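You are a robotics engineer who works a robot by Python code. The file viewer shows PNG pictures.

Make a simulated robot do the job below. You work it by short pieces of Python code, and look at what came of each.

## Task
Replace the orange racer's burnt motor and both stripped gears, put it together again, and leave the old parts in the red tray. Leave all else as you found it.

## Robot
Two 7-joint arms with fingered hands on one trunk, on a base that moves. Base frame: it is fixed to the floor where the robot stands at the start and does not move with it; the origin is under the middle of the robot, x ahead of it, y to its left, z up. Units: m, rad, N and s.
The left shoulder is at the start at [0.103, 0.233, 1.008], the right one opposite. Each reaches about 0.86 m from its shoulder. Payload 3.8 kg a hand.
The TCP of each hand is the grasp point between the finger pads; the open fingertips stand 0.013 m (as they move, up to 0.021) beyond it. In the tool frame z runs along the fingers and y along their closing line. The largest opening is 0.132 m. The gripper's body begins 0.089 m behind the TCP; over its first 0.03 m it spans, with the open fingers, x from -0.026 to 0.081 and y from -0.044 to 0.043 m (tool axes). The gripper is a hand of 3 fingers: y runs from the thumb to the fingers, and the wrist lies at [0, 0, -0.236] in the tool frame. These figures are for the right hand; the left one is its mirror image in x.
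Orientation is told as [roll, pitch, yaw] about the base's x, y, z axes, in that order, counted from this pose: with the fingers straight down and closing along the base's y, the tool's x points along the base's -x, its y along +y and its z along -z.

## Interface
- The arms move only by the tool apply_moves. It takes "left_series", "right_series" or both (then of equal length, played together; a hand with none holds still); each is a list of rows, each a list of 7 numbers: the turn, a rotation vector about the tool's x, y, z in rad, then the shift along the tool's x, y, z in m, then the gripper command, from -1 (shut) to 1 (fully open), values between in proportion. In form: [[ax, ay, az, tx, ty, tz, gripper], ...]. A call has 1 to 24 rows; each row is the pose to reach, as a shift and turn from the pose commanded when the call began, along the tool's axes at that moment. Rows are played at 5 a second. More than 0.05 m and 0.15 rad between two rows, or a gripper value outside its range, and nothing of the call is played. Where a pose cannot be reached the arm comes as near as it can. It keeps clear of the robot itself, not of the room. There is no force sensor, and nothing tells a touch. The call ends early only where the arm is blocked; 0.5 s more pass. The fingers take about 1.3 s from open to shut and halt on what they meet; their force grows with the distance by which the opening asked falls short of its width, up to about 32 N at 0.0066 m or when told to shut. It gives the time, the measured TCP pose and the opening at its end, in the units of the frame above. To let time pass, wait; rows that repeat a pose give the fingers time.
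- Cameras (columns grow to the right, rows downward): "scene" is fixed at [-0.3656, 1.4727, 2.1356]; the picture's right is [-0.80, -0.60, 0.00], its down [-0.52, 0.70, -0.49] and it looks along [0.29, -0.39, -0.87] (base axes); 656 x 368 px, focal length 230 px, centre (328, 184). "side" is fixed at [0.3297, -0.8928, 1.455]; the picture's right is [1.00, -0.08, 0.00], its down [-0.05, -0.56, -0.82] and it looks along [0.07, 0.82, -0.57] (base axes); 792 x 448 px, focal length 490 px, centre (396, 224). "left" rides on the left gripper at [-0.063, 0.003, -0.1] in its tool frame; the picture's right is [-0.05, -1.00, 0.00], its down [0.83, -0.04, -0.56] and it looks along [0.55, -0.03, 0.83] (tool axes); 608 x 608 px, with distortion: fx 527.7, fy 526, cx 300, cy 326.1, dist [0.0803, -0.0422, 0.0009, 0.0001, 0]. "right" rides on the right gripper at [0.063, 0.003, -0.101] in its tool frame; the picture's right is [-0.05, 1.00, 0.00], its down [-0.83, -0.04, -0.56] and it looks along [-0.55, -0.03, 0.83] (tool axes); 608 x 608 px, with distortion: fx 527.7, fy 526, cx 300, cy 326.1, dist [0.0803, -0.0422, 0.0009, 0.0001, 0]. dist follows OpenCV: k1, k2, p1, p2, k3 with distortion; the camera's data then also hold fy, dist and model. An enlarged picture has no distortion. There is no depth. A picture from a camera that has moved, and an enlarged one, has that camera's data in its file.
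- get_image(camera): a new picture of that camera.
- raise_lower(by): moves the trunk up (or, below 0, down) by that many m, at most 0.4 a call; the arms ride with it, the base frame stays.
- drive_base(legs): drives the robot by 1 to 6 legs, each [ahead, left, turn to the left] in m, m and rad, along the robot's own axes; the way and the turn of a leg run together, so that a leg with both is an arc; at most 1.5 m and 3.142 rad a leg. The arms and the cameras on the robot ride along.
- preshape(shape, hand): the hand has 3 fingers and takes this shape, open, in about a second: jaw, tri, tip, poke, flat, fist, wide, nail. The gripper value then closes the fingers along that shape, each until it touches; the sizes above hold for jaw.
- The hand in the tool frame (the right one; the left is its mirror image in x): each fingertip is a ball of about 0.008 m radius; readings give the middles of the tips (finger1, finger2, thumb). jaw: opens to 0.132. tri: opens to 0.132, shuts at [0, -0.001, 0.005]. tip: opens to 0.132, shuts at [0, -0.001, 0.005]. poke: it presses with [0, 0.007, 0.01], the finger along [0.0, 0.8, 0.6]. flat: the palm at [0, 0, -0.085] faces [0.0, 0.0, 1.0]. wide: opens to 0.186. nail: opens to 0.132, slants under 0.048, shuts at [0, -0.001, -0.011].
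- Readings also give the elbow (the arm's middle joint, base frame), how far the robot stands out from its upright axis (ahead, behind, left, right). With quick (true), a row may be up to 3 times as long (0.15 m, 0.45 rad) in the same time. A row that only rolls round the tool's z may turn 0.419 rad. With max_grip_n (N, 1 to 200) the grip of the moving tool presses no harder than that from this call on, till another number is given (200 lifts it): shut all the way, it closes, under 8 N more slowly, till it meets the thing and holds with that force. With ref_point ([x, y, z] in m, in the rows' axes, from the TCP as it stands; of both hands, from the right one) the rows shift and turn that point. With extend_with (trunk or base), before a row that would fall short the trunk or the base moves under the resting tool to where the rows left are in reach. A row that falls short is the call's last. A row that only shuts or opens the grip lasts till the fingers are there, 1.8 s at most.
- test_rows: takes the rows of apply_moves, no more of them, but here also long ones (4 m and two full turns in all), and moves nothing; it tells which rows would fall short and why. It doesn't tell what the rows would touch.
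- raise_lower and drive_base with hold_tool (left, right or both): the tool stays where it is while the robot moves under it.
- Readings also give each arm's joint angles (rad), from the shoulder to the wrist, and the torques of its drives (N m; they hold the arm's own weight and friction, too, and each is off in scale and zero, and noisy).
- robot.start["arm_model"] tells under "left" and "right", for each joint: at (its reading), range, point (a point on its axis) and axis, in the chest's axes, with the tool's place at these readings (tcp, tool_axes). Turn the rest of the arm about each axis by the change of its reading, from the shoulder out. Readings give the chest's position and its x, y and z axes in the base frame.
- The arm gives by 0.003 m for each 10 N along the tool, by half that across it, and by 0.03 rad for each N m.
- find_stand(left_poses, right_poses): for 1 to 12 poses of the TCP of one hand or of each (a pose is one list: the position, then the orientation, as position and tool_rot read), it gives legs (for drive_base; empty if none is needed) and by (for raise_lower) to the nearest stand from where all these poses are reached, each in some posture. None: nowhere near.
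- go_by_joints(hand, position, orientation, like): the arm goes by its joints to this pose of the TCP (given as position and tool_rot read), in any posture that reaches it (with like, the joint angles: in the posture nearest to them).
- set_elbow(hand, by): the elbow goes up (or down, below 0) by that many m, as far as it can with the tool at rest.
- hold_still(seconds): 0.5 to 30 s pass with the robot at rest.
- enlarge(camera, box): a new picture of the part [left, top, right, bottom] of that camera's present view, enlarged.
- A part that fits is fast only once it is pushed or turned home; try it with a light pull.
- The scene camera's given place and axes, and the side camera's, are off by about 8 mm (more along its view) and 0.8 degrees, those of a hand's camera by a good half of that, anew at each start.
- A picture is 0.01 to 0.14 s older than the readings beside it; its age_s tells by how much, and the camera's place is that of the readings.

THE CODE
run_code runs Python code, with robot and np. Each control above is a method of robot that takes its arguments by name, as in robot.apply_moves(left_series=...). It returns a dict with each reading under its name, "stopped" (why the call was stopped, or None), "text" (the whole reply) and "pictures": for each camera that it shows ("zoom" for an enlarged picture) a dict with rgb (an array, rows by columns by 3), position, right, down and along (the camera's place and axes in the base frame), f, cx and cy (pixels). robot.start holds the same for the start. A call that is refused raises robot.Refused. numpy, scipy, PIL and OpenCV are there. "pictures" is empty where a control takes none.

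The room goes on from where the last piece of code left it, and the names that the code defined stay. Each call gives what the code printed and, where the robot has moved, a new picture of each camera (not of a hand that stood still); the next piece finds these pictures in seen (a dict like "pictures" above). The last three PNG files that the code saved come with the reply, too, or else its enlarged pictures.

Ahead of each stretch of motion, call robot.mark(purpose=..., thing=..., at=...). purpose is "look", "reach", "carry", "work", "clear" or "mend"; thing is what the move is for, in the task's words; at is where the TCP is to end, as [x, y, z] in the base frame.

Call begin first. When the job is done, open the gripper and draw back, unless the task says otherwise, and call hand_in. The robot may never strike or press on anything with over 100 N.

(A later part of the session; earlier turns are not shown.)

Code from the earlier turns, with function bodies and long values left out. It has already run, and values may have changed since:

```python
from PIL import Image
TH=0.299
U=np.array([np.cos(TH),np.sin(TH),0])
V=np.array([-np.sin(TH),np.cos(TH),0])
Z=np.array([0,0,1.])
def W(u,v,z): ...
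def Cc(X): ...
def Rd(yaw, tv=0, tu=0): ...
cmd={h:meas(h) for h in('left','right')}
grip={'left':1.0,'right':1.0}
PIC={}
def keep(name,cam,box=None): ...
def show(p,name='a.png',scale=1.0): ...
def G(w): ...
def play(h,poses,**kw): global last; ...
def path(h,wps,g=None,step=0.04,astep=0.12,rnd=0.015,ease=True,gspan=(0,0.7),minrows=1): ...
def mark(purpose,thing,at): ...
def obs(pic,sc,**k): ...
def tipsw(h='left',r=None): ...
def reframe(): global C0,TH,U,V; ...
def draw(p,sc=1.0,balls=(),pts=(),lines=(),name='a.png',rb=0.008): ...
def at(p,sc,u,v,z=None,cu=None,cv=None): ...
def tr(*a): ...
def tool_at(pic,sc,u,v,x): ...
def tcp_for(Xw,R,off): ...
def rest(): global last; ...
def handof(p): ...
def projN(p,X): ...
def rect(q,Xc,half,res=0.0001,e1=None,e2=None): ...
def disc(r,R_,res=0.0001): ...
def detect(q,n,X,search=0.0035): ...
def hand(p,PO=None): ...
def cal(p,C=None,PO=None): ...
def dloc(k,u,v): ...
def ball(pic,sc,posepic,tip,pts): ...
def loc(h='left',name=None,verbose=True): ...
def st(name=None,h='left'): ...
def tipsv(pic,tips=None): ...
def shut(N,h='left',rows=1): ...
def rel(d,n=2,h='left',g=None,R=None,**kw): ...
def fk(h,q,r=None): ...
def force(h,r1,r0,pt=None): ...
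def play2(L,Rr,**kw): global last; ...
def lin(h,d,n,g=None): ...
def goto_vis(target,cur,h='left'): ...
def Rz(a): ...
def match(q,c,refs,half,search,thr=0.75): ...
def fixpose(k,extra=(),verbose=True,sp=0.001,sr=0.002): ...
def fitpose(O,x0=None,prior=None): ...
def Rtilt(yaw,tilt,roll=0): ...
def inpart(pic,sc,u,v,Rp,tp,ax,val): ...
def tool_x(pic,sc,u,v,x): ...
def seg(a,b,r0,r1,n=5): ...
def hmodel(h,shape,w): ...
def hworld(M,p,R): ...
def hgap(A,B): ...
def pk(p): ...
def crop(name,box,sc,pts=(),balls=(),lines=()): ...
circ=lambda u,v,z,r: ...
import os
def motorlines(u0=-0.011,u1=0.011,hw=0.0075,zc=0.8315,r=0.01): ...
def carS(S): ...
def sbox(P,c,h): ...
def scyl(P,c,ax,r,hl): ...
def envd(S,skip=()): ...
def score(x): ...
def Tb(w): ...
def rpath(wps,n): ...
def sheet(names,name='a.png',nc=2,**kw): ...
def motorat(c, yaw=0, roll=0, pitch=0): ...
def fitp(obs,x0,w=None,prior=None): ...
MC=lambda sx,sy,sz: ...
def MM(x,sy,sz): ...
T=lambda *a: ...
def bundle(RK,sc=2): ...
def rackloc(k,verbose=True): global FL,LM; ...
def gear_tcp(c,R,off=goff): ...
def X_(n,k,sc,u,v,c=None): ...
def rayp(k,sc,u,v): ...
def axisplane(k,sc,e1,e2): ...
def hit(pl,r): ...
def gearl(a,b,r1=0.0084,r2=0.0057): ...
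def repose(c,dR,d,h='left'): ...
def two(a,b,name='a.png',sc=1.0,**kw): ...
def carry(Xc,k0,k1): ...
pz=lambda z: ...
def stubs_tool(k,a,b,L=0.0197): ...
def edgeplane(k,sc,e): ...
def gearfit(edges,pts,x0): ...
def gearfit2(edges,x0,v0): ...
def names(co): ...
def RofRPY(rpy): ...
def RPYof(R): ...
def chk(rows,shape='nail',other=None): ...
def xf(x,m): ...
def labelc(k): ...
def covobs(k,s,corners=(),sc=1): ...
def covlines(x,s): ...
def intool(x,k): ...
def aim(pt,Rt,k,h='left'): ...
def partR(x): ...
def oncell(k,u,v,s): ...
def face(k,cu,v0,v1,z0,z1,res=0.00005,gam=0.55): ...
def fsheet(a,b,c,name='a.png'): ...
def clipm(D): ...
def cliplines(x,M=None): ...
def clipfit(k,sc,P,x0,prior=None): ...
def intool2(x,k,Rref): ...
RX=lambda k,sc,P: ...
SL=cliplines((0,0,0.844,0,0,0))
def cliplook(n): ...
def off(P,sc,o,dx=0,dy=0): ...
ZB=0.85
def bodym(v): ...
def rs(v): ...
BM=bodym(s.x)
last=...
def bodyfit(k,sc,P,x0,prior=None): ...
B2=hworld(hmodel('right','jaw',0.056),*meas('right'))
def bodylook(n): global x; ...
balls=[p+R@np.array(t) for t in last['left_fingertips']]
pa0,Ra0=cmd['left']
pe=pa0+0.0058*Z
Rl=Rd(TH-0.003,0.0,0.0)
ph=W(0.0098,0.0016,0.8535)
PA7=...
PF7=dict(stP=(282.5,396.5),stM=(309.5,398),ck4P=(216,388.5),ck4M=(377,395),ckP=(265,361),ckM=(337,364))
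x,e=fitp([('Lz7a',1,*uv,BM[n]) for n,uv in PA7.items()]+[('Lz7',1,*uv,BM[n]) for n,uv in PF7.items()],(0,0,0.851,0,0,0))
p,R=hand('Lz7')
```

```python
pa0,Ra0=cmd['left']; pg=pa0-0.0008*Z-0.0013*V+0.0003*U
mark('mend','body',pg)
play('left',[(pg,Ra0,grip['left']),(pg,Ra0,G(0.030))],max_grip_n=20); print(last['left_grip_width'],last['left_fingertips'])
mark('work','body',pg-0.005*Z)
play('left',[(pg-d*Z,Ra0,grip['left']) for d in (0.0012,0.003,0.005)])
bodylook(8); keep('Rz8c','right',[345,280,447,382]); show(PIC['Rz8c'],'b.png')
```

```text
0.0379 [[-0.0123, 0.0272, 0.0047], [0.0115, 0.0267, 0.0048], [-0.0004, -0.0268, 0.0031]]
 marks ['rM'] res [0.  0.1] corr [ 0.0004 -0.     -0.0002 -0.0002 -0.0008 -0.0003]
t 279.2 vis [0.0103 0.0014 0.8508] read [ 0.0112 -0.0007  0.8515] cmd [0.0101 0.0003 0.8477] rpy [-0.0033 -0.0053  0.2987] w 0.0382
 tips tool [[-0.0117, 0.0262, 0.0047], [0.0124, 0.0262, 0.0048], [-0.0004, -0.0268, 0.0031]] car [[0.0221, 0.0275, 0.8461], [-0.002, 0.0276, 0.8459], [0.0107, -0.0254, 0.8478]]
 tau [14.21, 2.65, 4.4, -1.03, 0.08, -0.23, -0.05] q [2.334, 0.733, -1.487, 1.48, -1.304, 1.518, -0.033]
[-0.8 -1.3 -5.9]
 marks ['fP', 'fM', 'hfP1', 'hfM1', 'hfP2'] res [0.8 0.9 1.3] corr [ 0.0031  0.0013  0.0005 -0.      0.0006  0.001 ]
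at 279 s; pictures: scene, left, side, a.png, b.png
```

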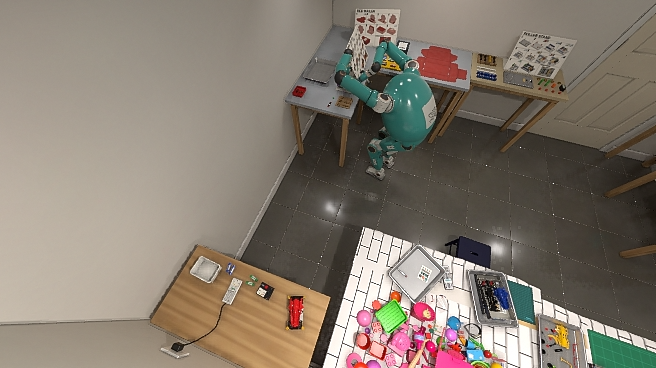

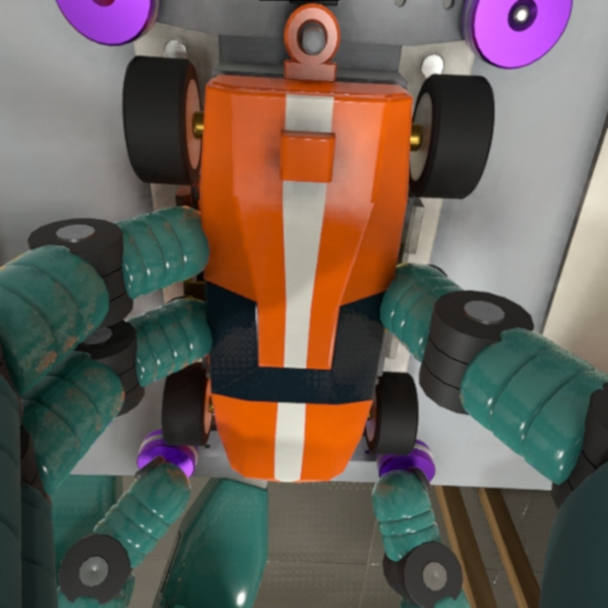

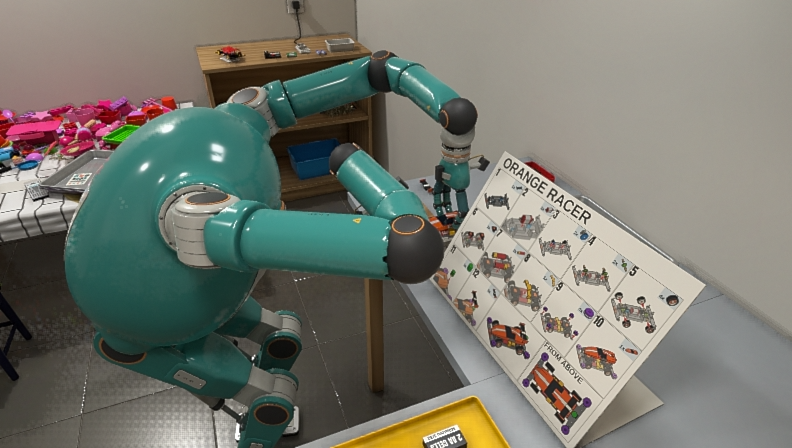

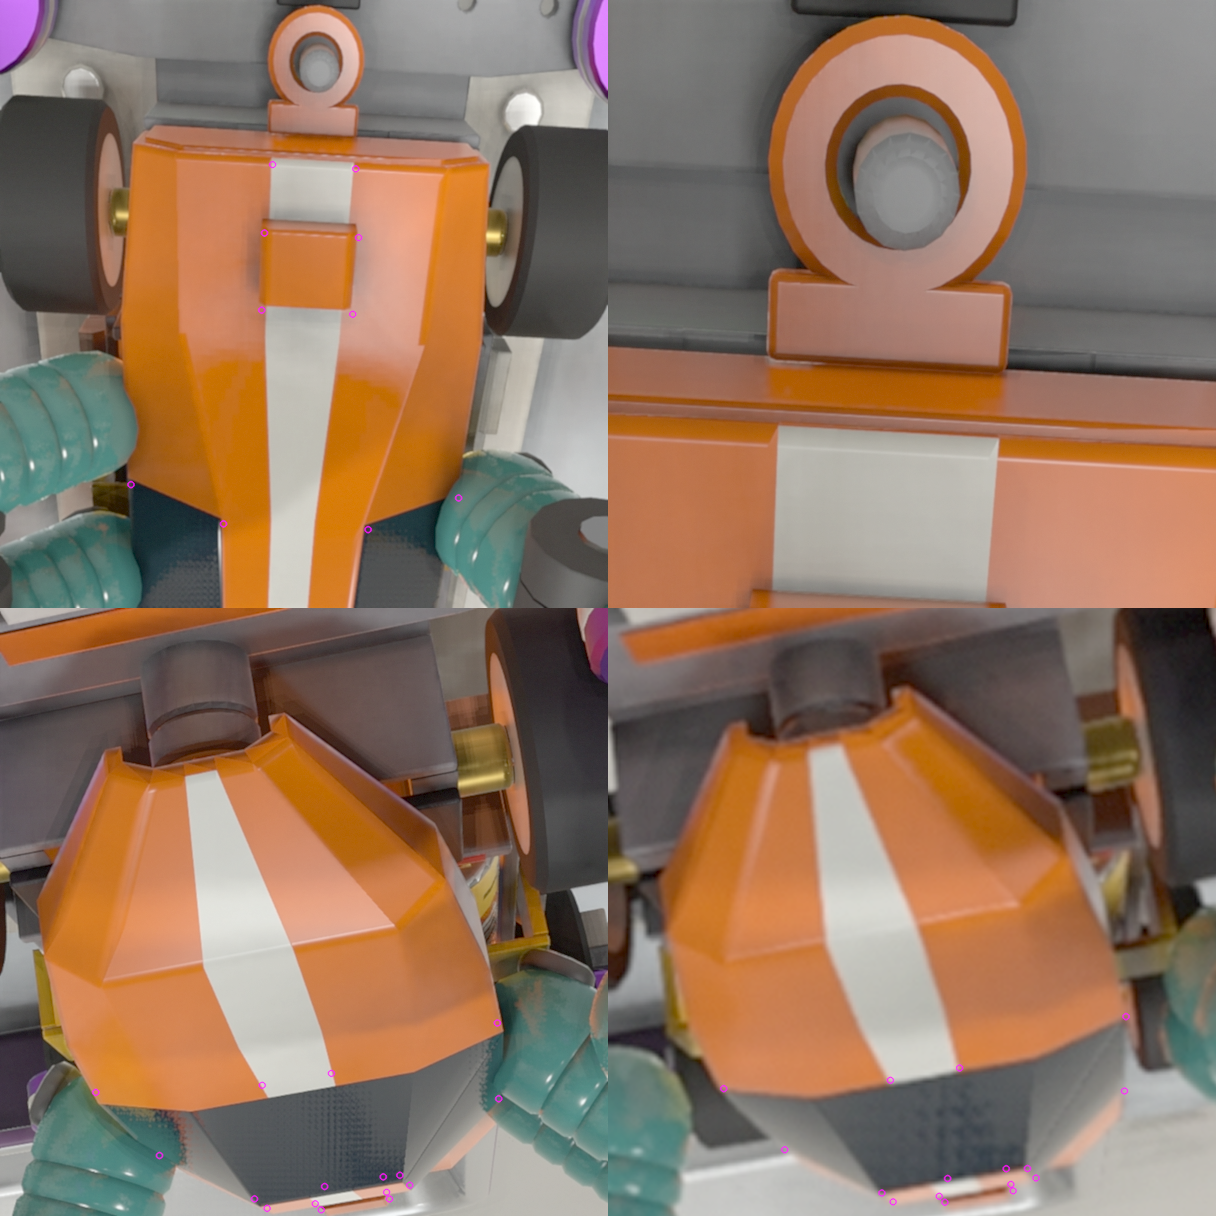

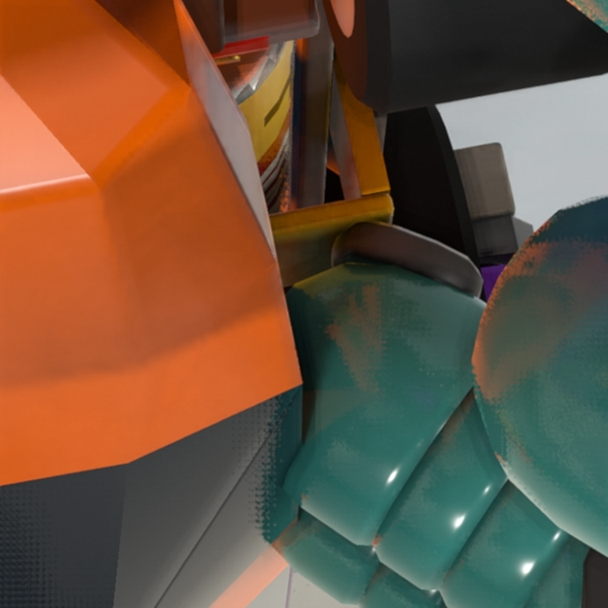

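```python
pa0,Ra0=cmd['left']; pe=pa0+0.0048*Z
Rl=Rd(TH-0.003,0.0,0.018); ph=W(0.0030,0.0002,0.8558)
mark('mend','body',ph)
play('left',[(pa0+0.003*Z,Ra0,grip['left']),(pe,Ra0,grip['left']),(pe,Ra0,G(0.046))]); print(last['left_grip_width'])
play('left',path('left',[(ph,Rl)],step=0.005,astep=0.05,minrows=2)); free_l=dict(last)
keep('Rz9b','right',[230,205,430,405])
play('left',[(ph,Rl,G(0.032))],max_grip_n=15); print(last['left_grip_width'],last['left_fingertips'])
keep('Rz9c','right',[230,205,430,405])
mark('work','body',ph-0.0058*Z)
play('left',[(ph-d*Z,Rl,grip['left']) for d in (0.0012,0.0035,0.0058)])
bodylook(10); keep('Rz10c','right',[345,280,447,382]); sheet(['Rz9b','Rz9c','Rz10c'],'b.png',nc=3)
```

```text
0.0452
0.038 [[-0.0118, 0.0258, 0.0053], [0.0118, 0.0263, 0.0048], [0.0001, -0.0267, 0.0046]]
 marks ['hfP2'] res [0.1 0.1] corr [ 0.0006 -0.0006  0.0002 -0.0009 -0.001   0.    ]
t 283.7 vis [0.0018 0.001  0.8524] read [0.0017 0.001  0.8526] cmd [0.003  0.0002 0.85  ] rpy [0.0153 0.0008 0.2992] w 0.0382
 tips tool [[-0.0118, 0.0258, 0.0053], [0.0118, 0.0263, 0.0048], [0.0001, -0.0267, 0.0046]] car [[0.0137, 0.0269, 0.8475], [-0.0099, 0.0274, 0.848], [0.0017, -0.0256, 0.8474]]
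 tau [13.93, 3.85, 3.45, -1.56, -0.08, -0.08, -0.09] q [2.34, 0.721, -1.485, 1.482, -1.295, 1.538, -0.019]
[ 0.5 -0.5 -6.9]
 marks ['fP', 'fM', 'hfP1', 'hfM1', 'hfP2'] res [0.6 0.7 0.8] corr [ 0.0029  0.0038 -0.0004  0.0005  0.0004  0.0006]
at 284 s; pictures: scene, left, side, a.png, b.png
```

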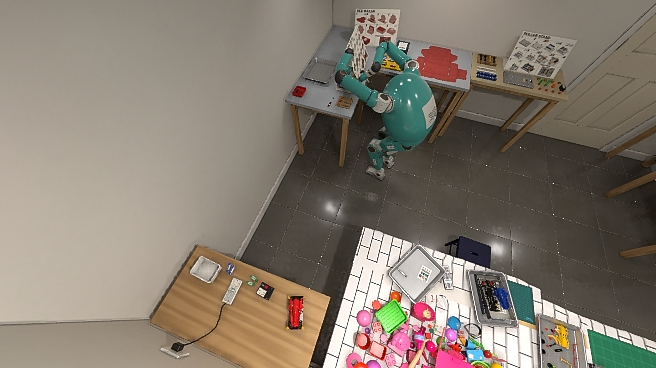

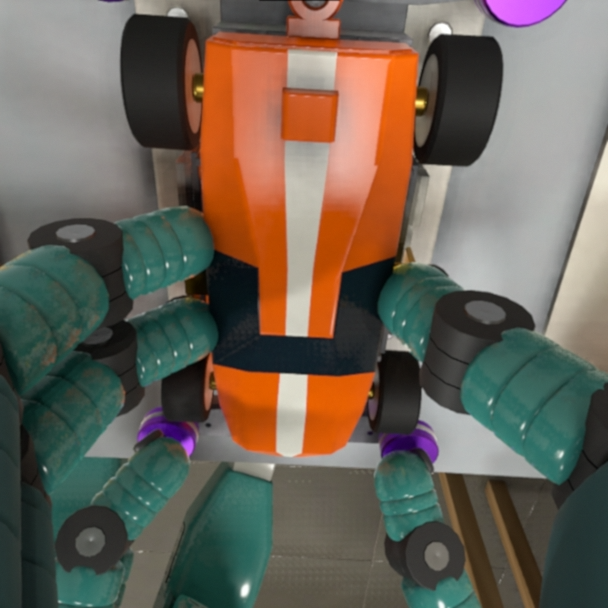

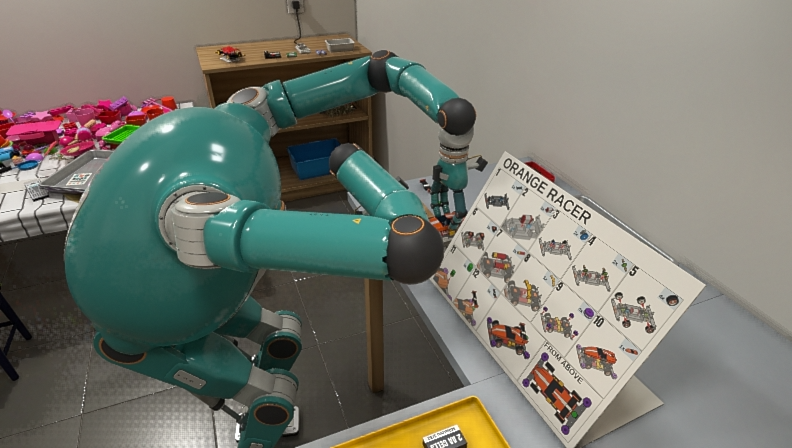

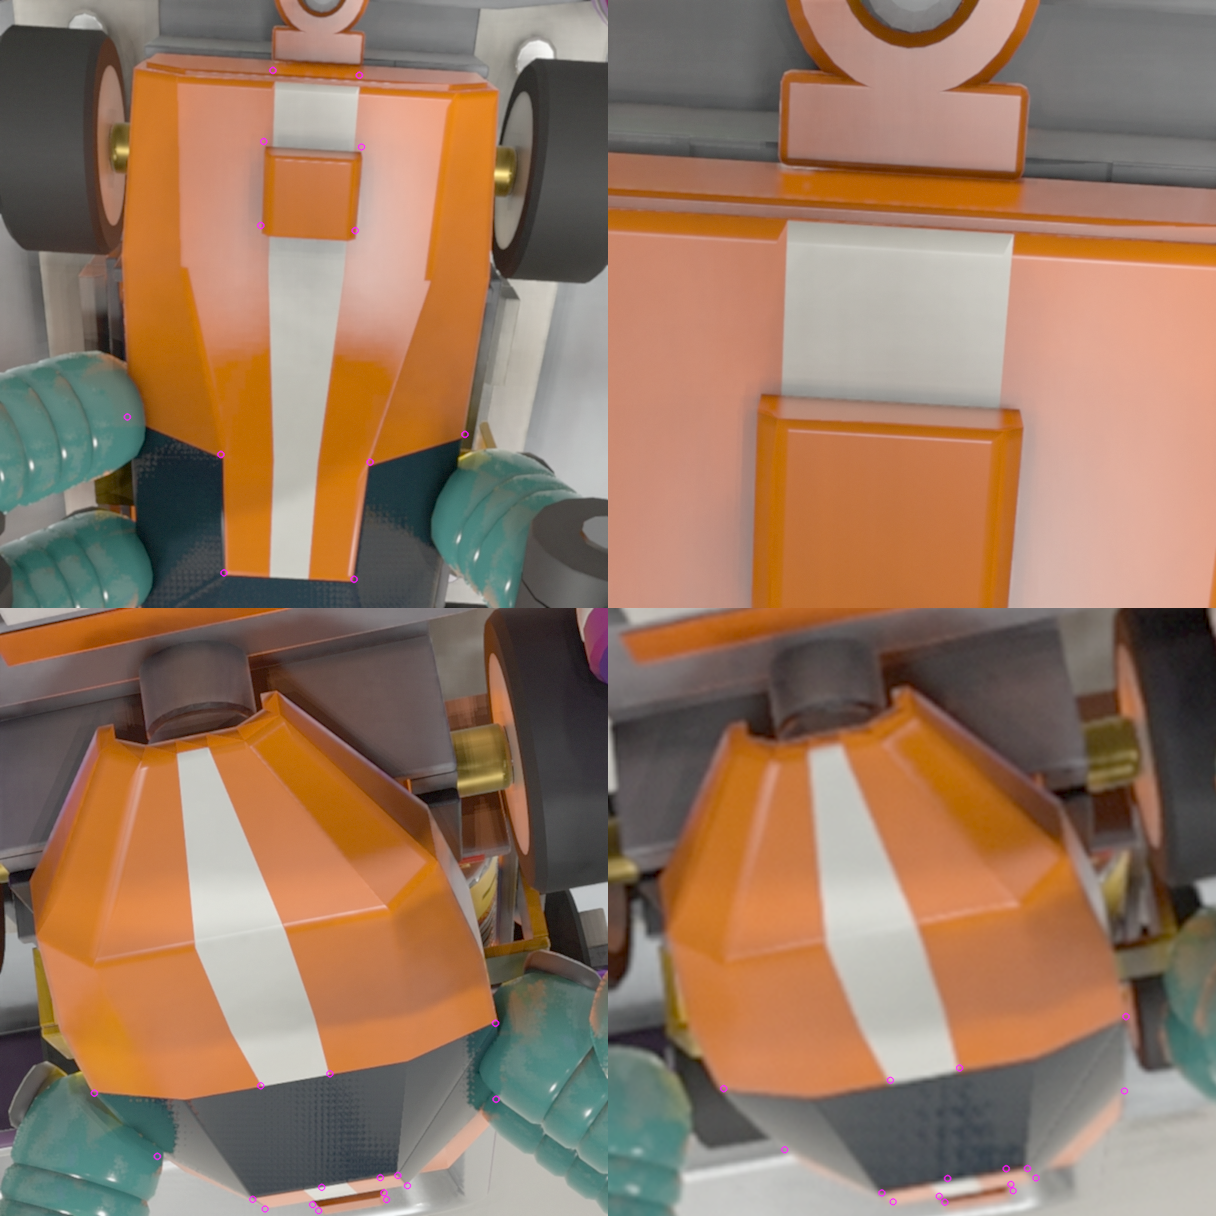

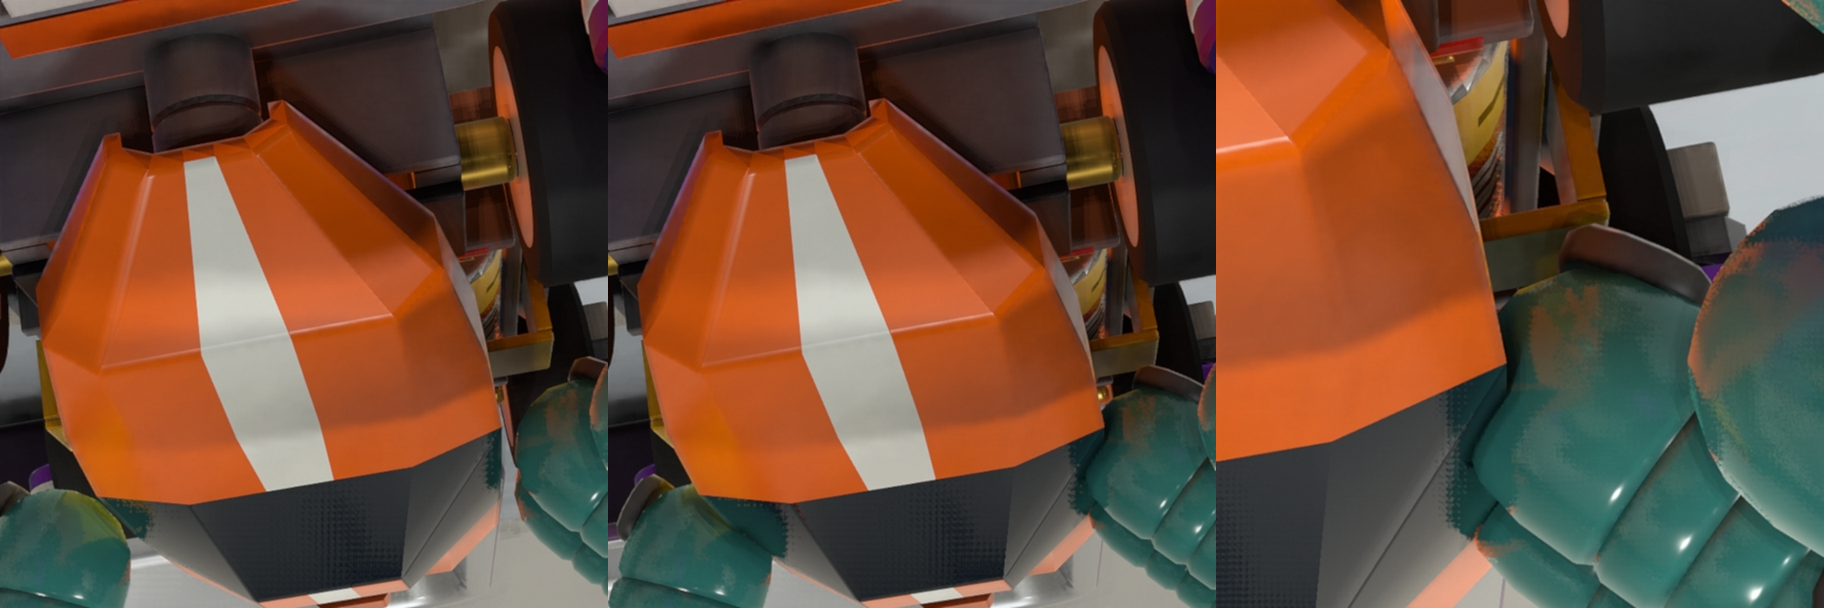

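```python
pa0,Ra0=cmd['left']
mark('work','body',pa0+0.0062*Z)
play('left',[(pa0+d*Z,Ra0,grip['left']) for d in (0.003,0.005,0.0062)])
bodylook(11); sheet(['Rz10b','Rz11b','Lz10a','Lz11a'],'a.png')
```

```text
marks ['hfP2'] res [0.1 0.2] corr [-0.0005 -0.0008  0.0001 -0.0013  0.0006 -0.0003]
t 284.5 vis [0.0028 0.0007 0.8549] read [ 0.0014 -0.0003  0.8546] cmd [0.003  0.0002 0.8562] rpy [0.0192 0.0024 0.2998] w 0.0378
 tips tool [[-0.0118, 0.0258, 0.0053], [0.012, 0.0271, 0.0046], [0.0001, -0.0267, 0.0046]] car [[0.0146, 0.0266, 0.8501], [-0.0092, 0.0279, 0.8509], [0.0027, -0.0259, 0.8498]]
 tau [18.06, 4.44, 7.0, -2.05, 0.04, -0.21, -0.07] q [2.344, 0.717, -1.484, 1.478, -1.292, 1.545, -0.019]
[-0.1 -1.3  2.3]
 marks ['fP', 'fM', 'hfP1', 'hfM1', 'hfP2'] res [0.7 0.8 0.9] corr [0.0025 0.0012 0.0004 0.0007 0.0004 0.0006]
at 285 s; pictures: scene, side, a.png
```

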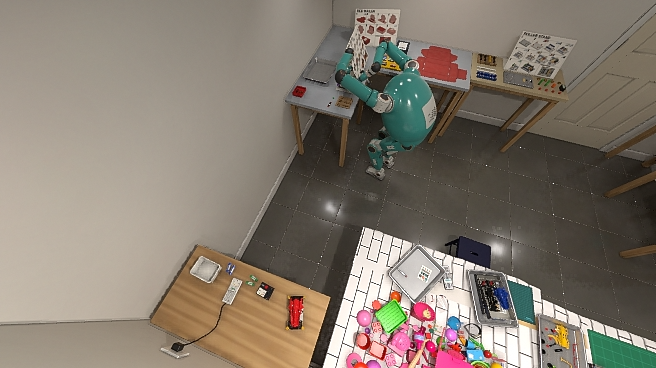

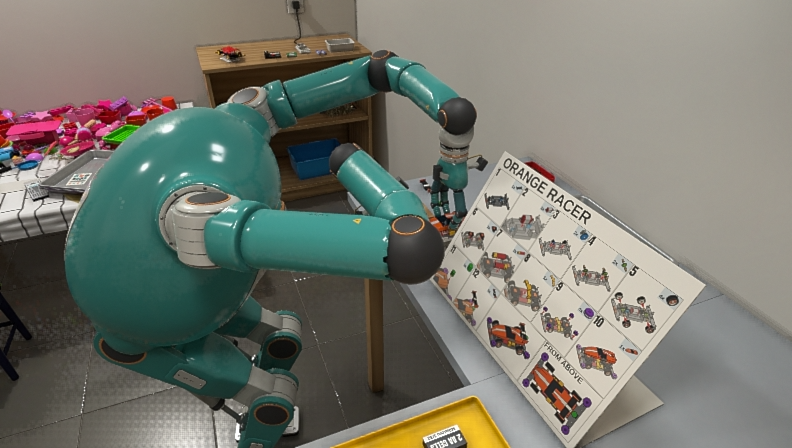

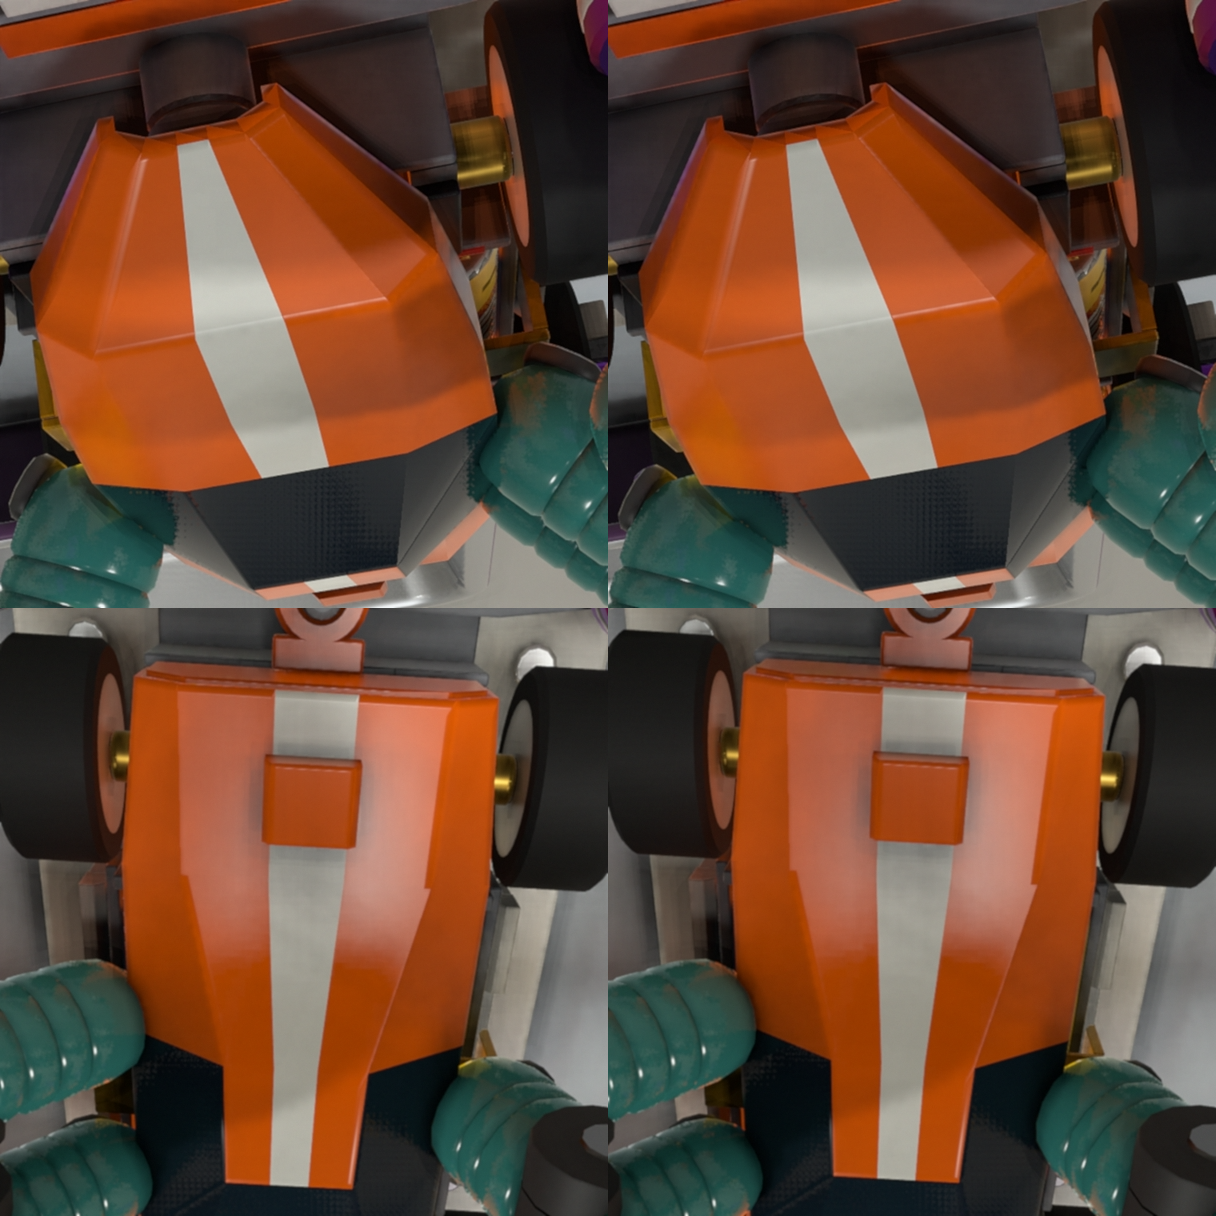

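```python
for z in (0.7905,0.7915,0.7925):
    print(z,'top c',at('Lz1k',1,300,350,z=z),'far top',at('Lz1k',1,304,290,z=z),'L',at('Lz1k',1,208,343,z=z),'R',at('Lz1k',1,391,357,z=z))
print('far bottom',at('Lz1k',1,318,178,z=0.7808))
print(Cc(PIC['Lz1k']['position']))
sheet(['Lk2z','Lk3z','Lk4z','Lk5z','Lk6z','Lk1z'],'a.png',nc=3)
for k in ('Lk2','Lk3','Lk4','Lk5'): print(k,Cc(hand(k)[0]),PIC[k].get('tips'))
```

```text
0.7905 top c [0.0649 0.1544 0.7905] far top [0.0712 0.1539 0.7905] L [0.0653 0.1608 0.7905] R [0.0646 0.148  0.7905]
0.7915 top c [0.0662 0.1542 0.7915] far top [0.0724 0.1537 0.7915] L [0.0665 0.1606 0.7915] R [0.0659 0.1479 0.7915]
0.7925 top c [0.0674 0.154  0.7925] far top [0.0736 0.1536 0.7925] L [0.0677 0.1603 0.7925] R [0.0671 0.1477 0.7925]
far bottom [0.0717 0.1543 0.7808]
[0.2469 0.1287 0.9367]
Lk2 [ 0.0684 -0.0017  0.8522] [[-0.012, 0.0168, 0.0045], [0.0112, 0.0154, 0.0051], [-0.0003, -0.0189, 0.0036]]
Lk3 [ 0.0672 -0.0029  0.8517] [[-0.0118, 0.0048, 0.004], [0.0129, 0.0131, 0.0057], [-0.0003, -0.0094, 0.0039]]
Lk4 [ 0.0678 -0.0023  0.866 ] [[-0.0118, 0.0048, 0.004], [0.0129, 0.0131, 0.0057], [0.0004, -0.0088, 0.0041]]
Lk5 [0.0724 0.15   0.794 ] [[-0.0118, 0.0048, 0.004], [0.0129, 0.0131, 0.0057], [0.0004, -0.0088, 0.0041]]
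at 285 s; pictures: a.png
```

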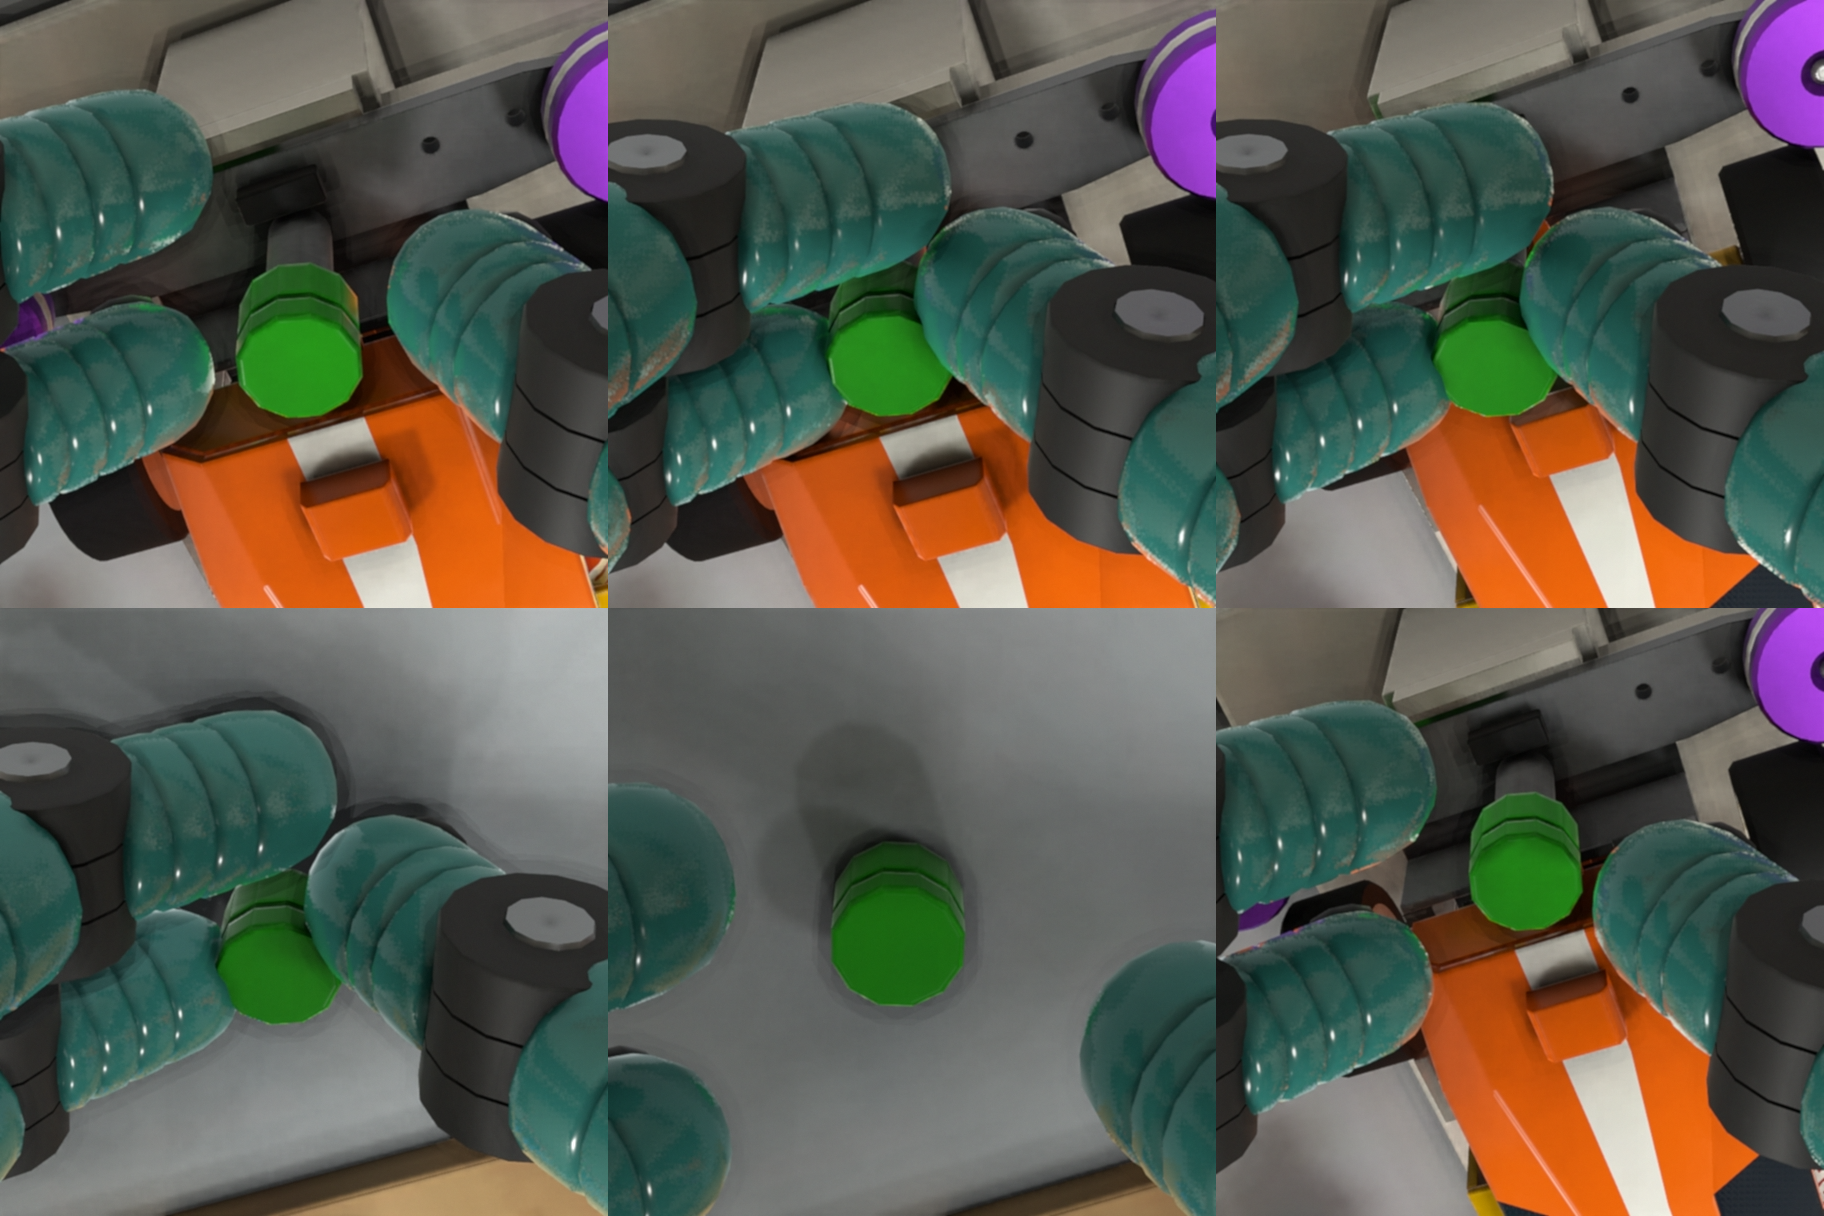

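```python
pa0,Ra0=cmd['left']; pr_=pa0-0.0015*Z
mark('clear','body',pr_)
play('left',[(pr_,Ra0,grip['left']),(pr_,Ra0,G(0.050))]); print(last['left_grip_width'])
keep('Rz12b','right',[230,205,430,405])
OK_=np.array([0.006,-0.0005,0.0044])
Rk2=Rd(TH-0.44,0,0.028); pk_=W(0.0657,0.1540,0.7905)-Rk2@OK_; hv=pk_+0.016*Z
if last['left_grip_width']>0.046:
    rows=path('left',[(pr_+0.028*Z,None),(W(0.02,0.035,0.892),None),(W(0.068,0.14,0.86),Rk2),(hv+0.02*Z,Rk2),(hv,Rk2)],g=G(0.021),step=0.034,rnd=0.014,gspan=(0.3,0.75))
    chk(rows,'jaw',B2)
    mark('reach','green lock',hv); play('left',rows)
    p,R=st('Lo1'); keep('Lo1a','left',[240,230,360,350]); keep('Ro1b','right',[230,205,430,405]); keep('Lo1w','left')
    sheet(['Lo1','Lo1a','Ro1b','Rz10b'])
```

```text
0.049
[0.003 0.    0.862] 0.0 0.007 0.0236 [(0.0161, 'cell-1'), (0.0174, 'cell1')]
[0.005 0.003 0.88 ] 0.0 0.019 0.0292 [(0.0227, 'sign'), (0.0321, 'cell-1')]
[0.016 0.028 0.89 ] 0.0 0.028 0.0471 [(0.0354, 'motor'), (0.0414, 'cell-1')]
[0.029 0.054 0.886] 0.08 0.03 0.0632 [(0.0333, 'wheel11'), (0.0371, 'cell1')]
[0.041 0.081 0.878] 0.11 0.03 0.0699 [(0.0281, 'wheel11'), (0.0387, 'roller11')]
[0.053 0.107 0.87 ] 0.11 0.03 0.0809 [(0.0429, 'wheel11'), (0.043, 'roller11')]
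[0.065 0.133 0.861] 0.11 0.03 0.0923 [(0.0579, 'roller11'), (0.0614, 'table')]
[0.07  0.148 0.838] 0.03 0.028 0.0997 [(0.0385, 'table'), (0.06, 'roller11')]
[0.071 0.152 0.818] 0.0 0.021 0.1021 [(0.0179, 'table'), (0.0528, 'roller11')]
[0.071 0.152 0.811] 0.0 0.007 0.1025 [(0.0109, 'table'), (0.0501, 'roller11')]
 no landmarks
t 288.2 vis [0.0705 0.1516 0.8092] read [0.0717 0.1512 0.8096] cmd [0.0713 0.1518 0.8108] rpy [ 0.0206  0.0093 -0.1337] w 0.0197
 tips tool [[-0.0123, 0.0139, 0.0042], [0.0121, 0.0147, 0.0043], [-0.0007, -0.0153, 0.0021]] car [[0.0875, 0.1591, 0.8051], [0.0657, 0.1701, 0.8053], [0.0647, 0.1374, 0.8067]]
 tau [15.16, 4.37, 6.47, -1.08, -0.01, 0.01, 0.01] q [2.157, 1.114, -1.47, 1.677, -1.4, 1.504, -0.675]
at 288 s; pictures: scene, left, side, a.png
```

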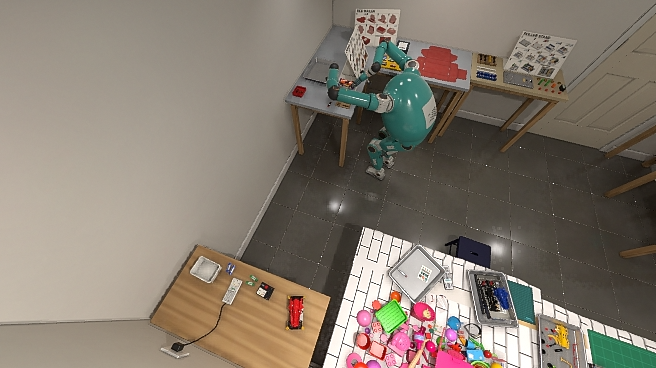

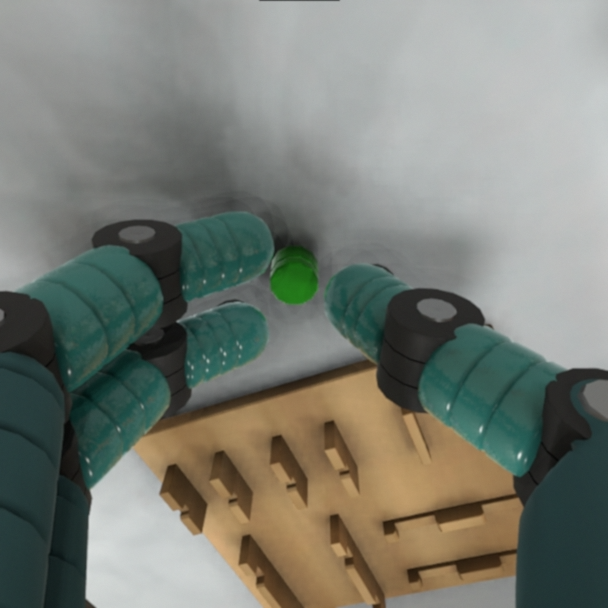

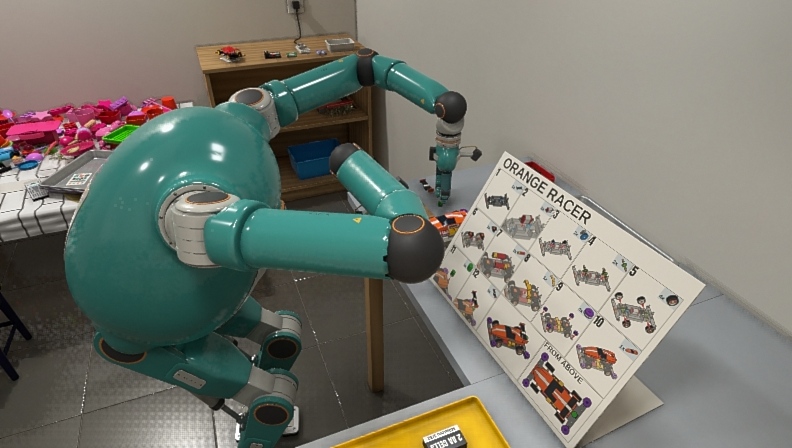

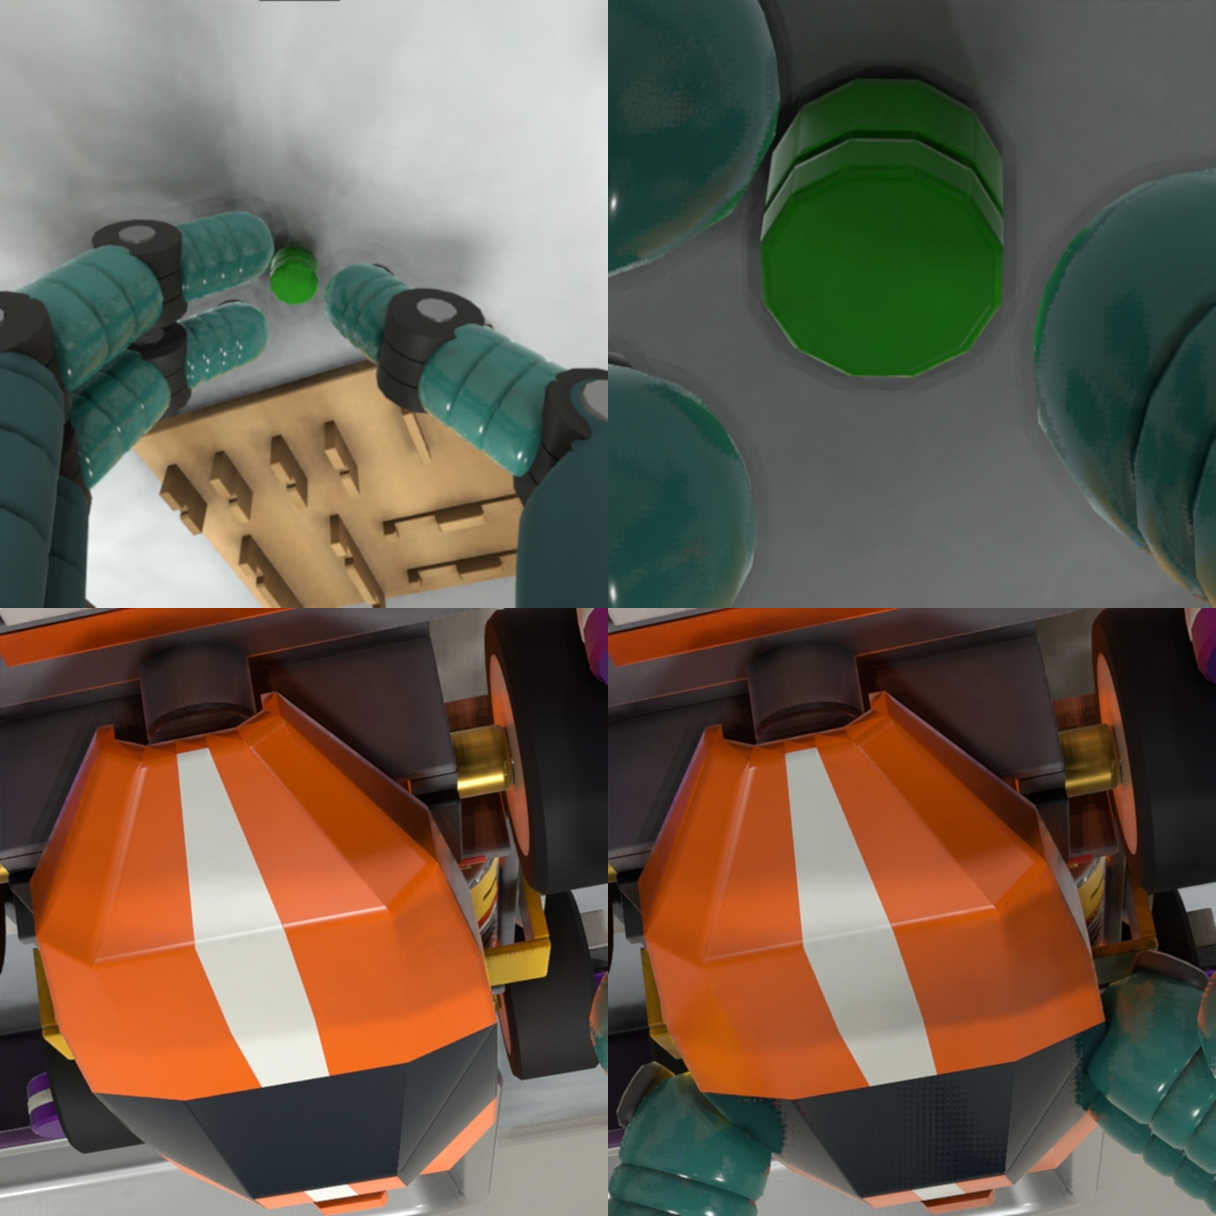

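```python
c=at('Lo1a',1,274,272,z=0.7898); print(c,at('Lo1a',1,153,262,z=0.7898),at('Lo1a',1,395,270,z=0.7898))
p,R=hand('Lo1'); Rk2=Rd(TH-0.44,0,0.028); pt=W(c[0],c[1],0.7905)-Rk2@OK_
pc,Rc=aim(pt,Rk2,'Lo1'); pc[2]=0.7952; print(Cc(pt),Cc(pc),RPYof(Rc))
mark('reach','green lock',pc)
rows=path('left',[(pc+0.008*Z,Rc),(pc,Rc)],g=G(0.0245),step=0.006,rnd=0.002,gspan=(0,0.3)); free_l=dict(last); play('left',rows)
p,R=st('Lo2'); print(force('left',last,free_l)); keep('Lo2a','left',[200,210,400,410])
balls=[p+R@np.array(t) for t in last['left_fingertips']]
Image.fromarray(crop('Lo2a',(0,0,608,608),1.5,balls=balls,pts=[p+R@OK_])).save('a.png'); os.remove('_t.png')
```

```text
[0.0648 0.1543 0.7898] [0.0676 0.16   0.7898] [0.0626 0.1485 0.7898]
[0.0704 0.1521 0.7948] [0.0713 0.1523 0.7952] [ 0.0301  0.0145 -0.1452]
 no landmarks
t 289.3 vis [0.0703 0.153  0.7943] read [0.0709 0.1515 0.7951] cmd [0.0713 0.1523 0.7952] rpy [ 0.026   0.0152 -0.1427] w 0.0245
 tips tool [[-0.0125, 0.0197, 0.0052], [0.0117, 0.0196, 0.0051], [-0.0002, -0.0212, 0.0037]] car [[0.0901, 0.1655, 0.7894], [0.0682, 0.1758, 0.7899], [0.0614, 0.1338, 0.7901]]
 tau [14.22, 4.58, 6.12, -0.42, -0.05, 0.04, 0.04] q [2.14, 1.103, -1.494, 1.677, -1.415, 1.478, -0.682]
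[-0.   0.2 -1.6]
at 289 s; pictures: scene, left, side, a.png
```

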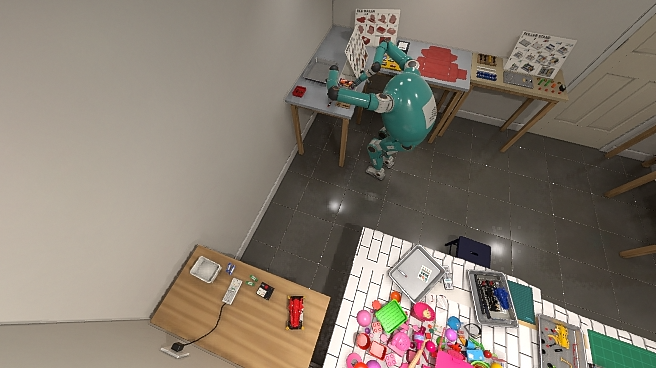

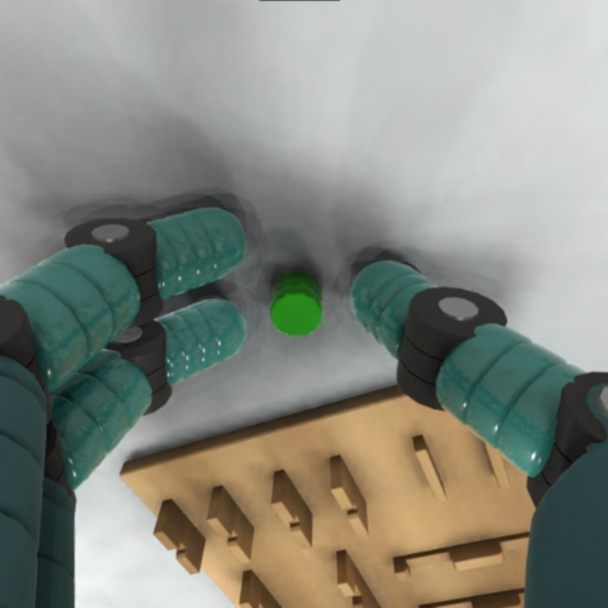

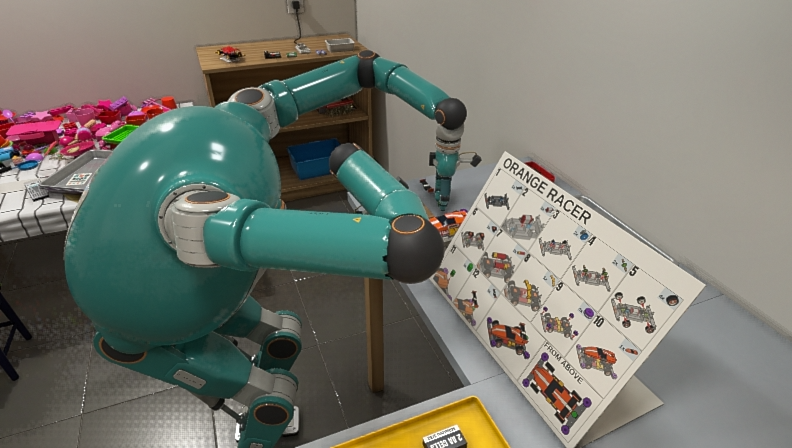

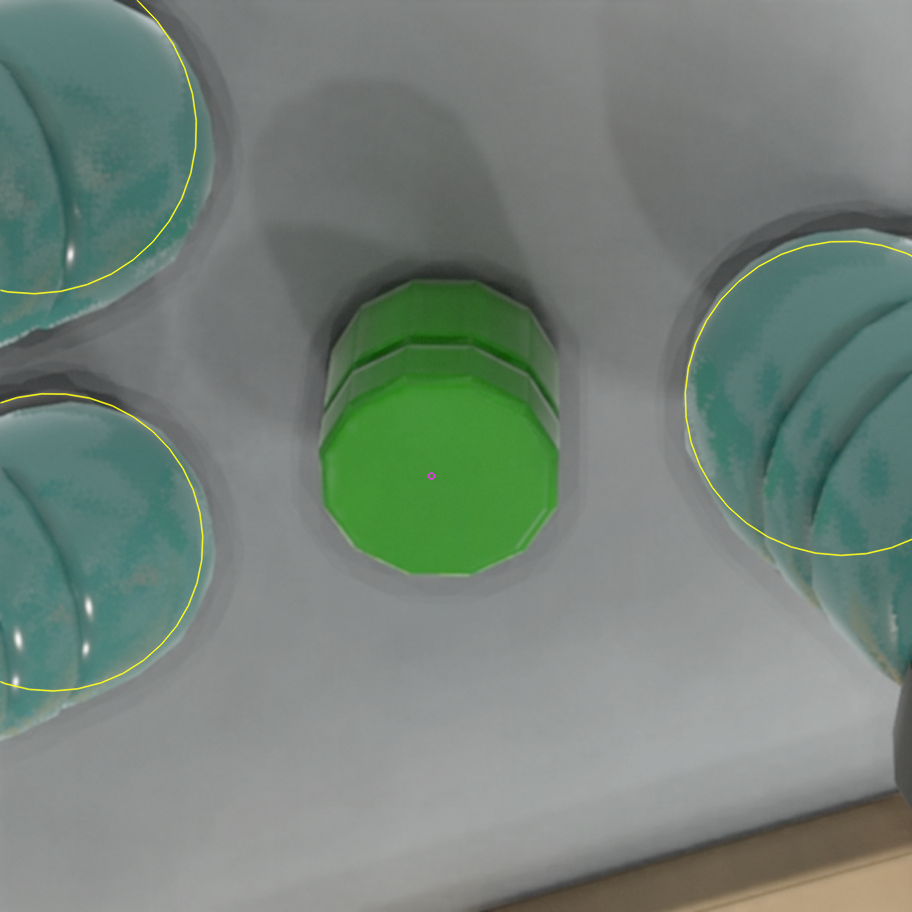

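```python
pc,Rc=cmd['left']; pc=pc-0.0005*Z
play('left',[(pc,Rc,grip['left']),(pc,Rc,G(0.002))],max_grip_n=8)
print(last['left_grip_width'],last['left_fingertips']); keep('Lo3a','left',[200,210,400,410])
t=np.array(last['left_fingertips']); print(np.linalg.norm(t[1]-t[2]))
show(PIC['Lo3a'],'a.png',1.5)
```

```text
0.0059 [[-0.0125, 0.0047, 0.0039], [0.012, 0.0107, 0.0048], [0.0002, -0.0117, 0.0041]]
0.025327652871910574
at 291 s; pictures: scene, left, side, a.png
```

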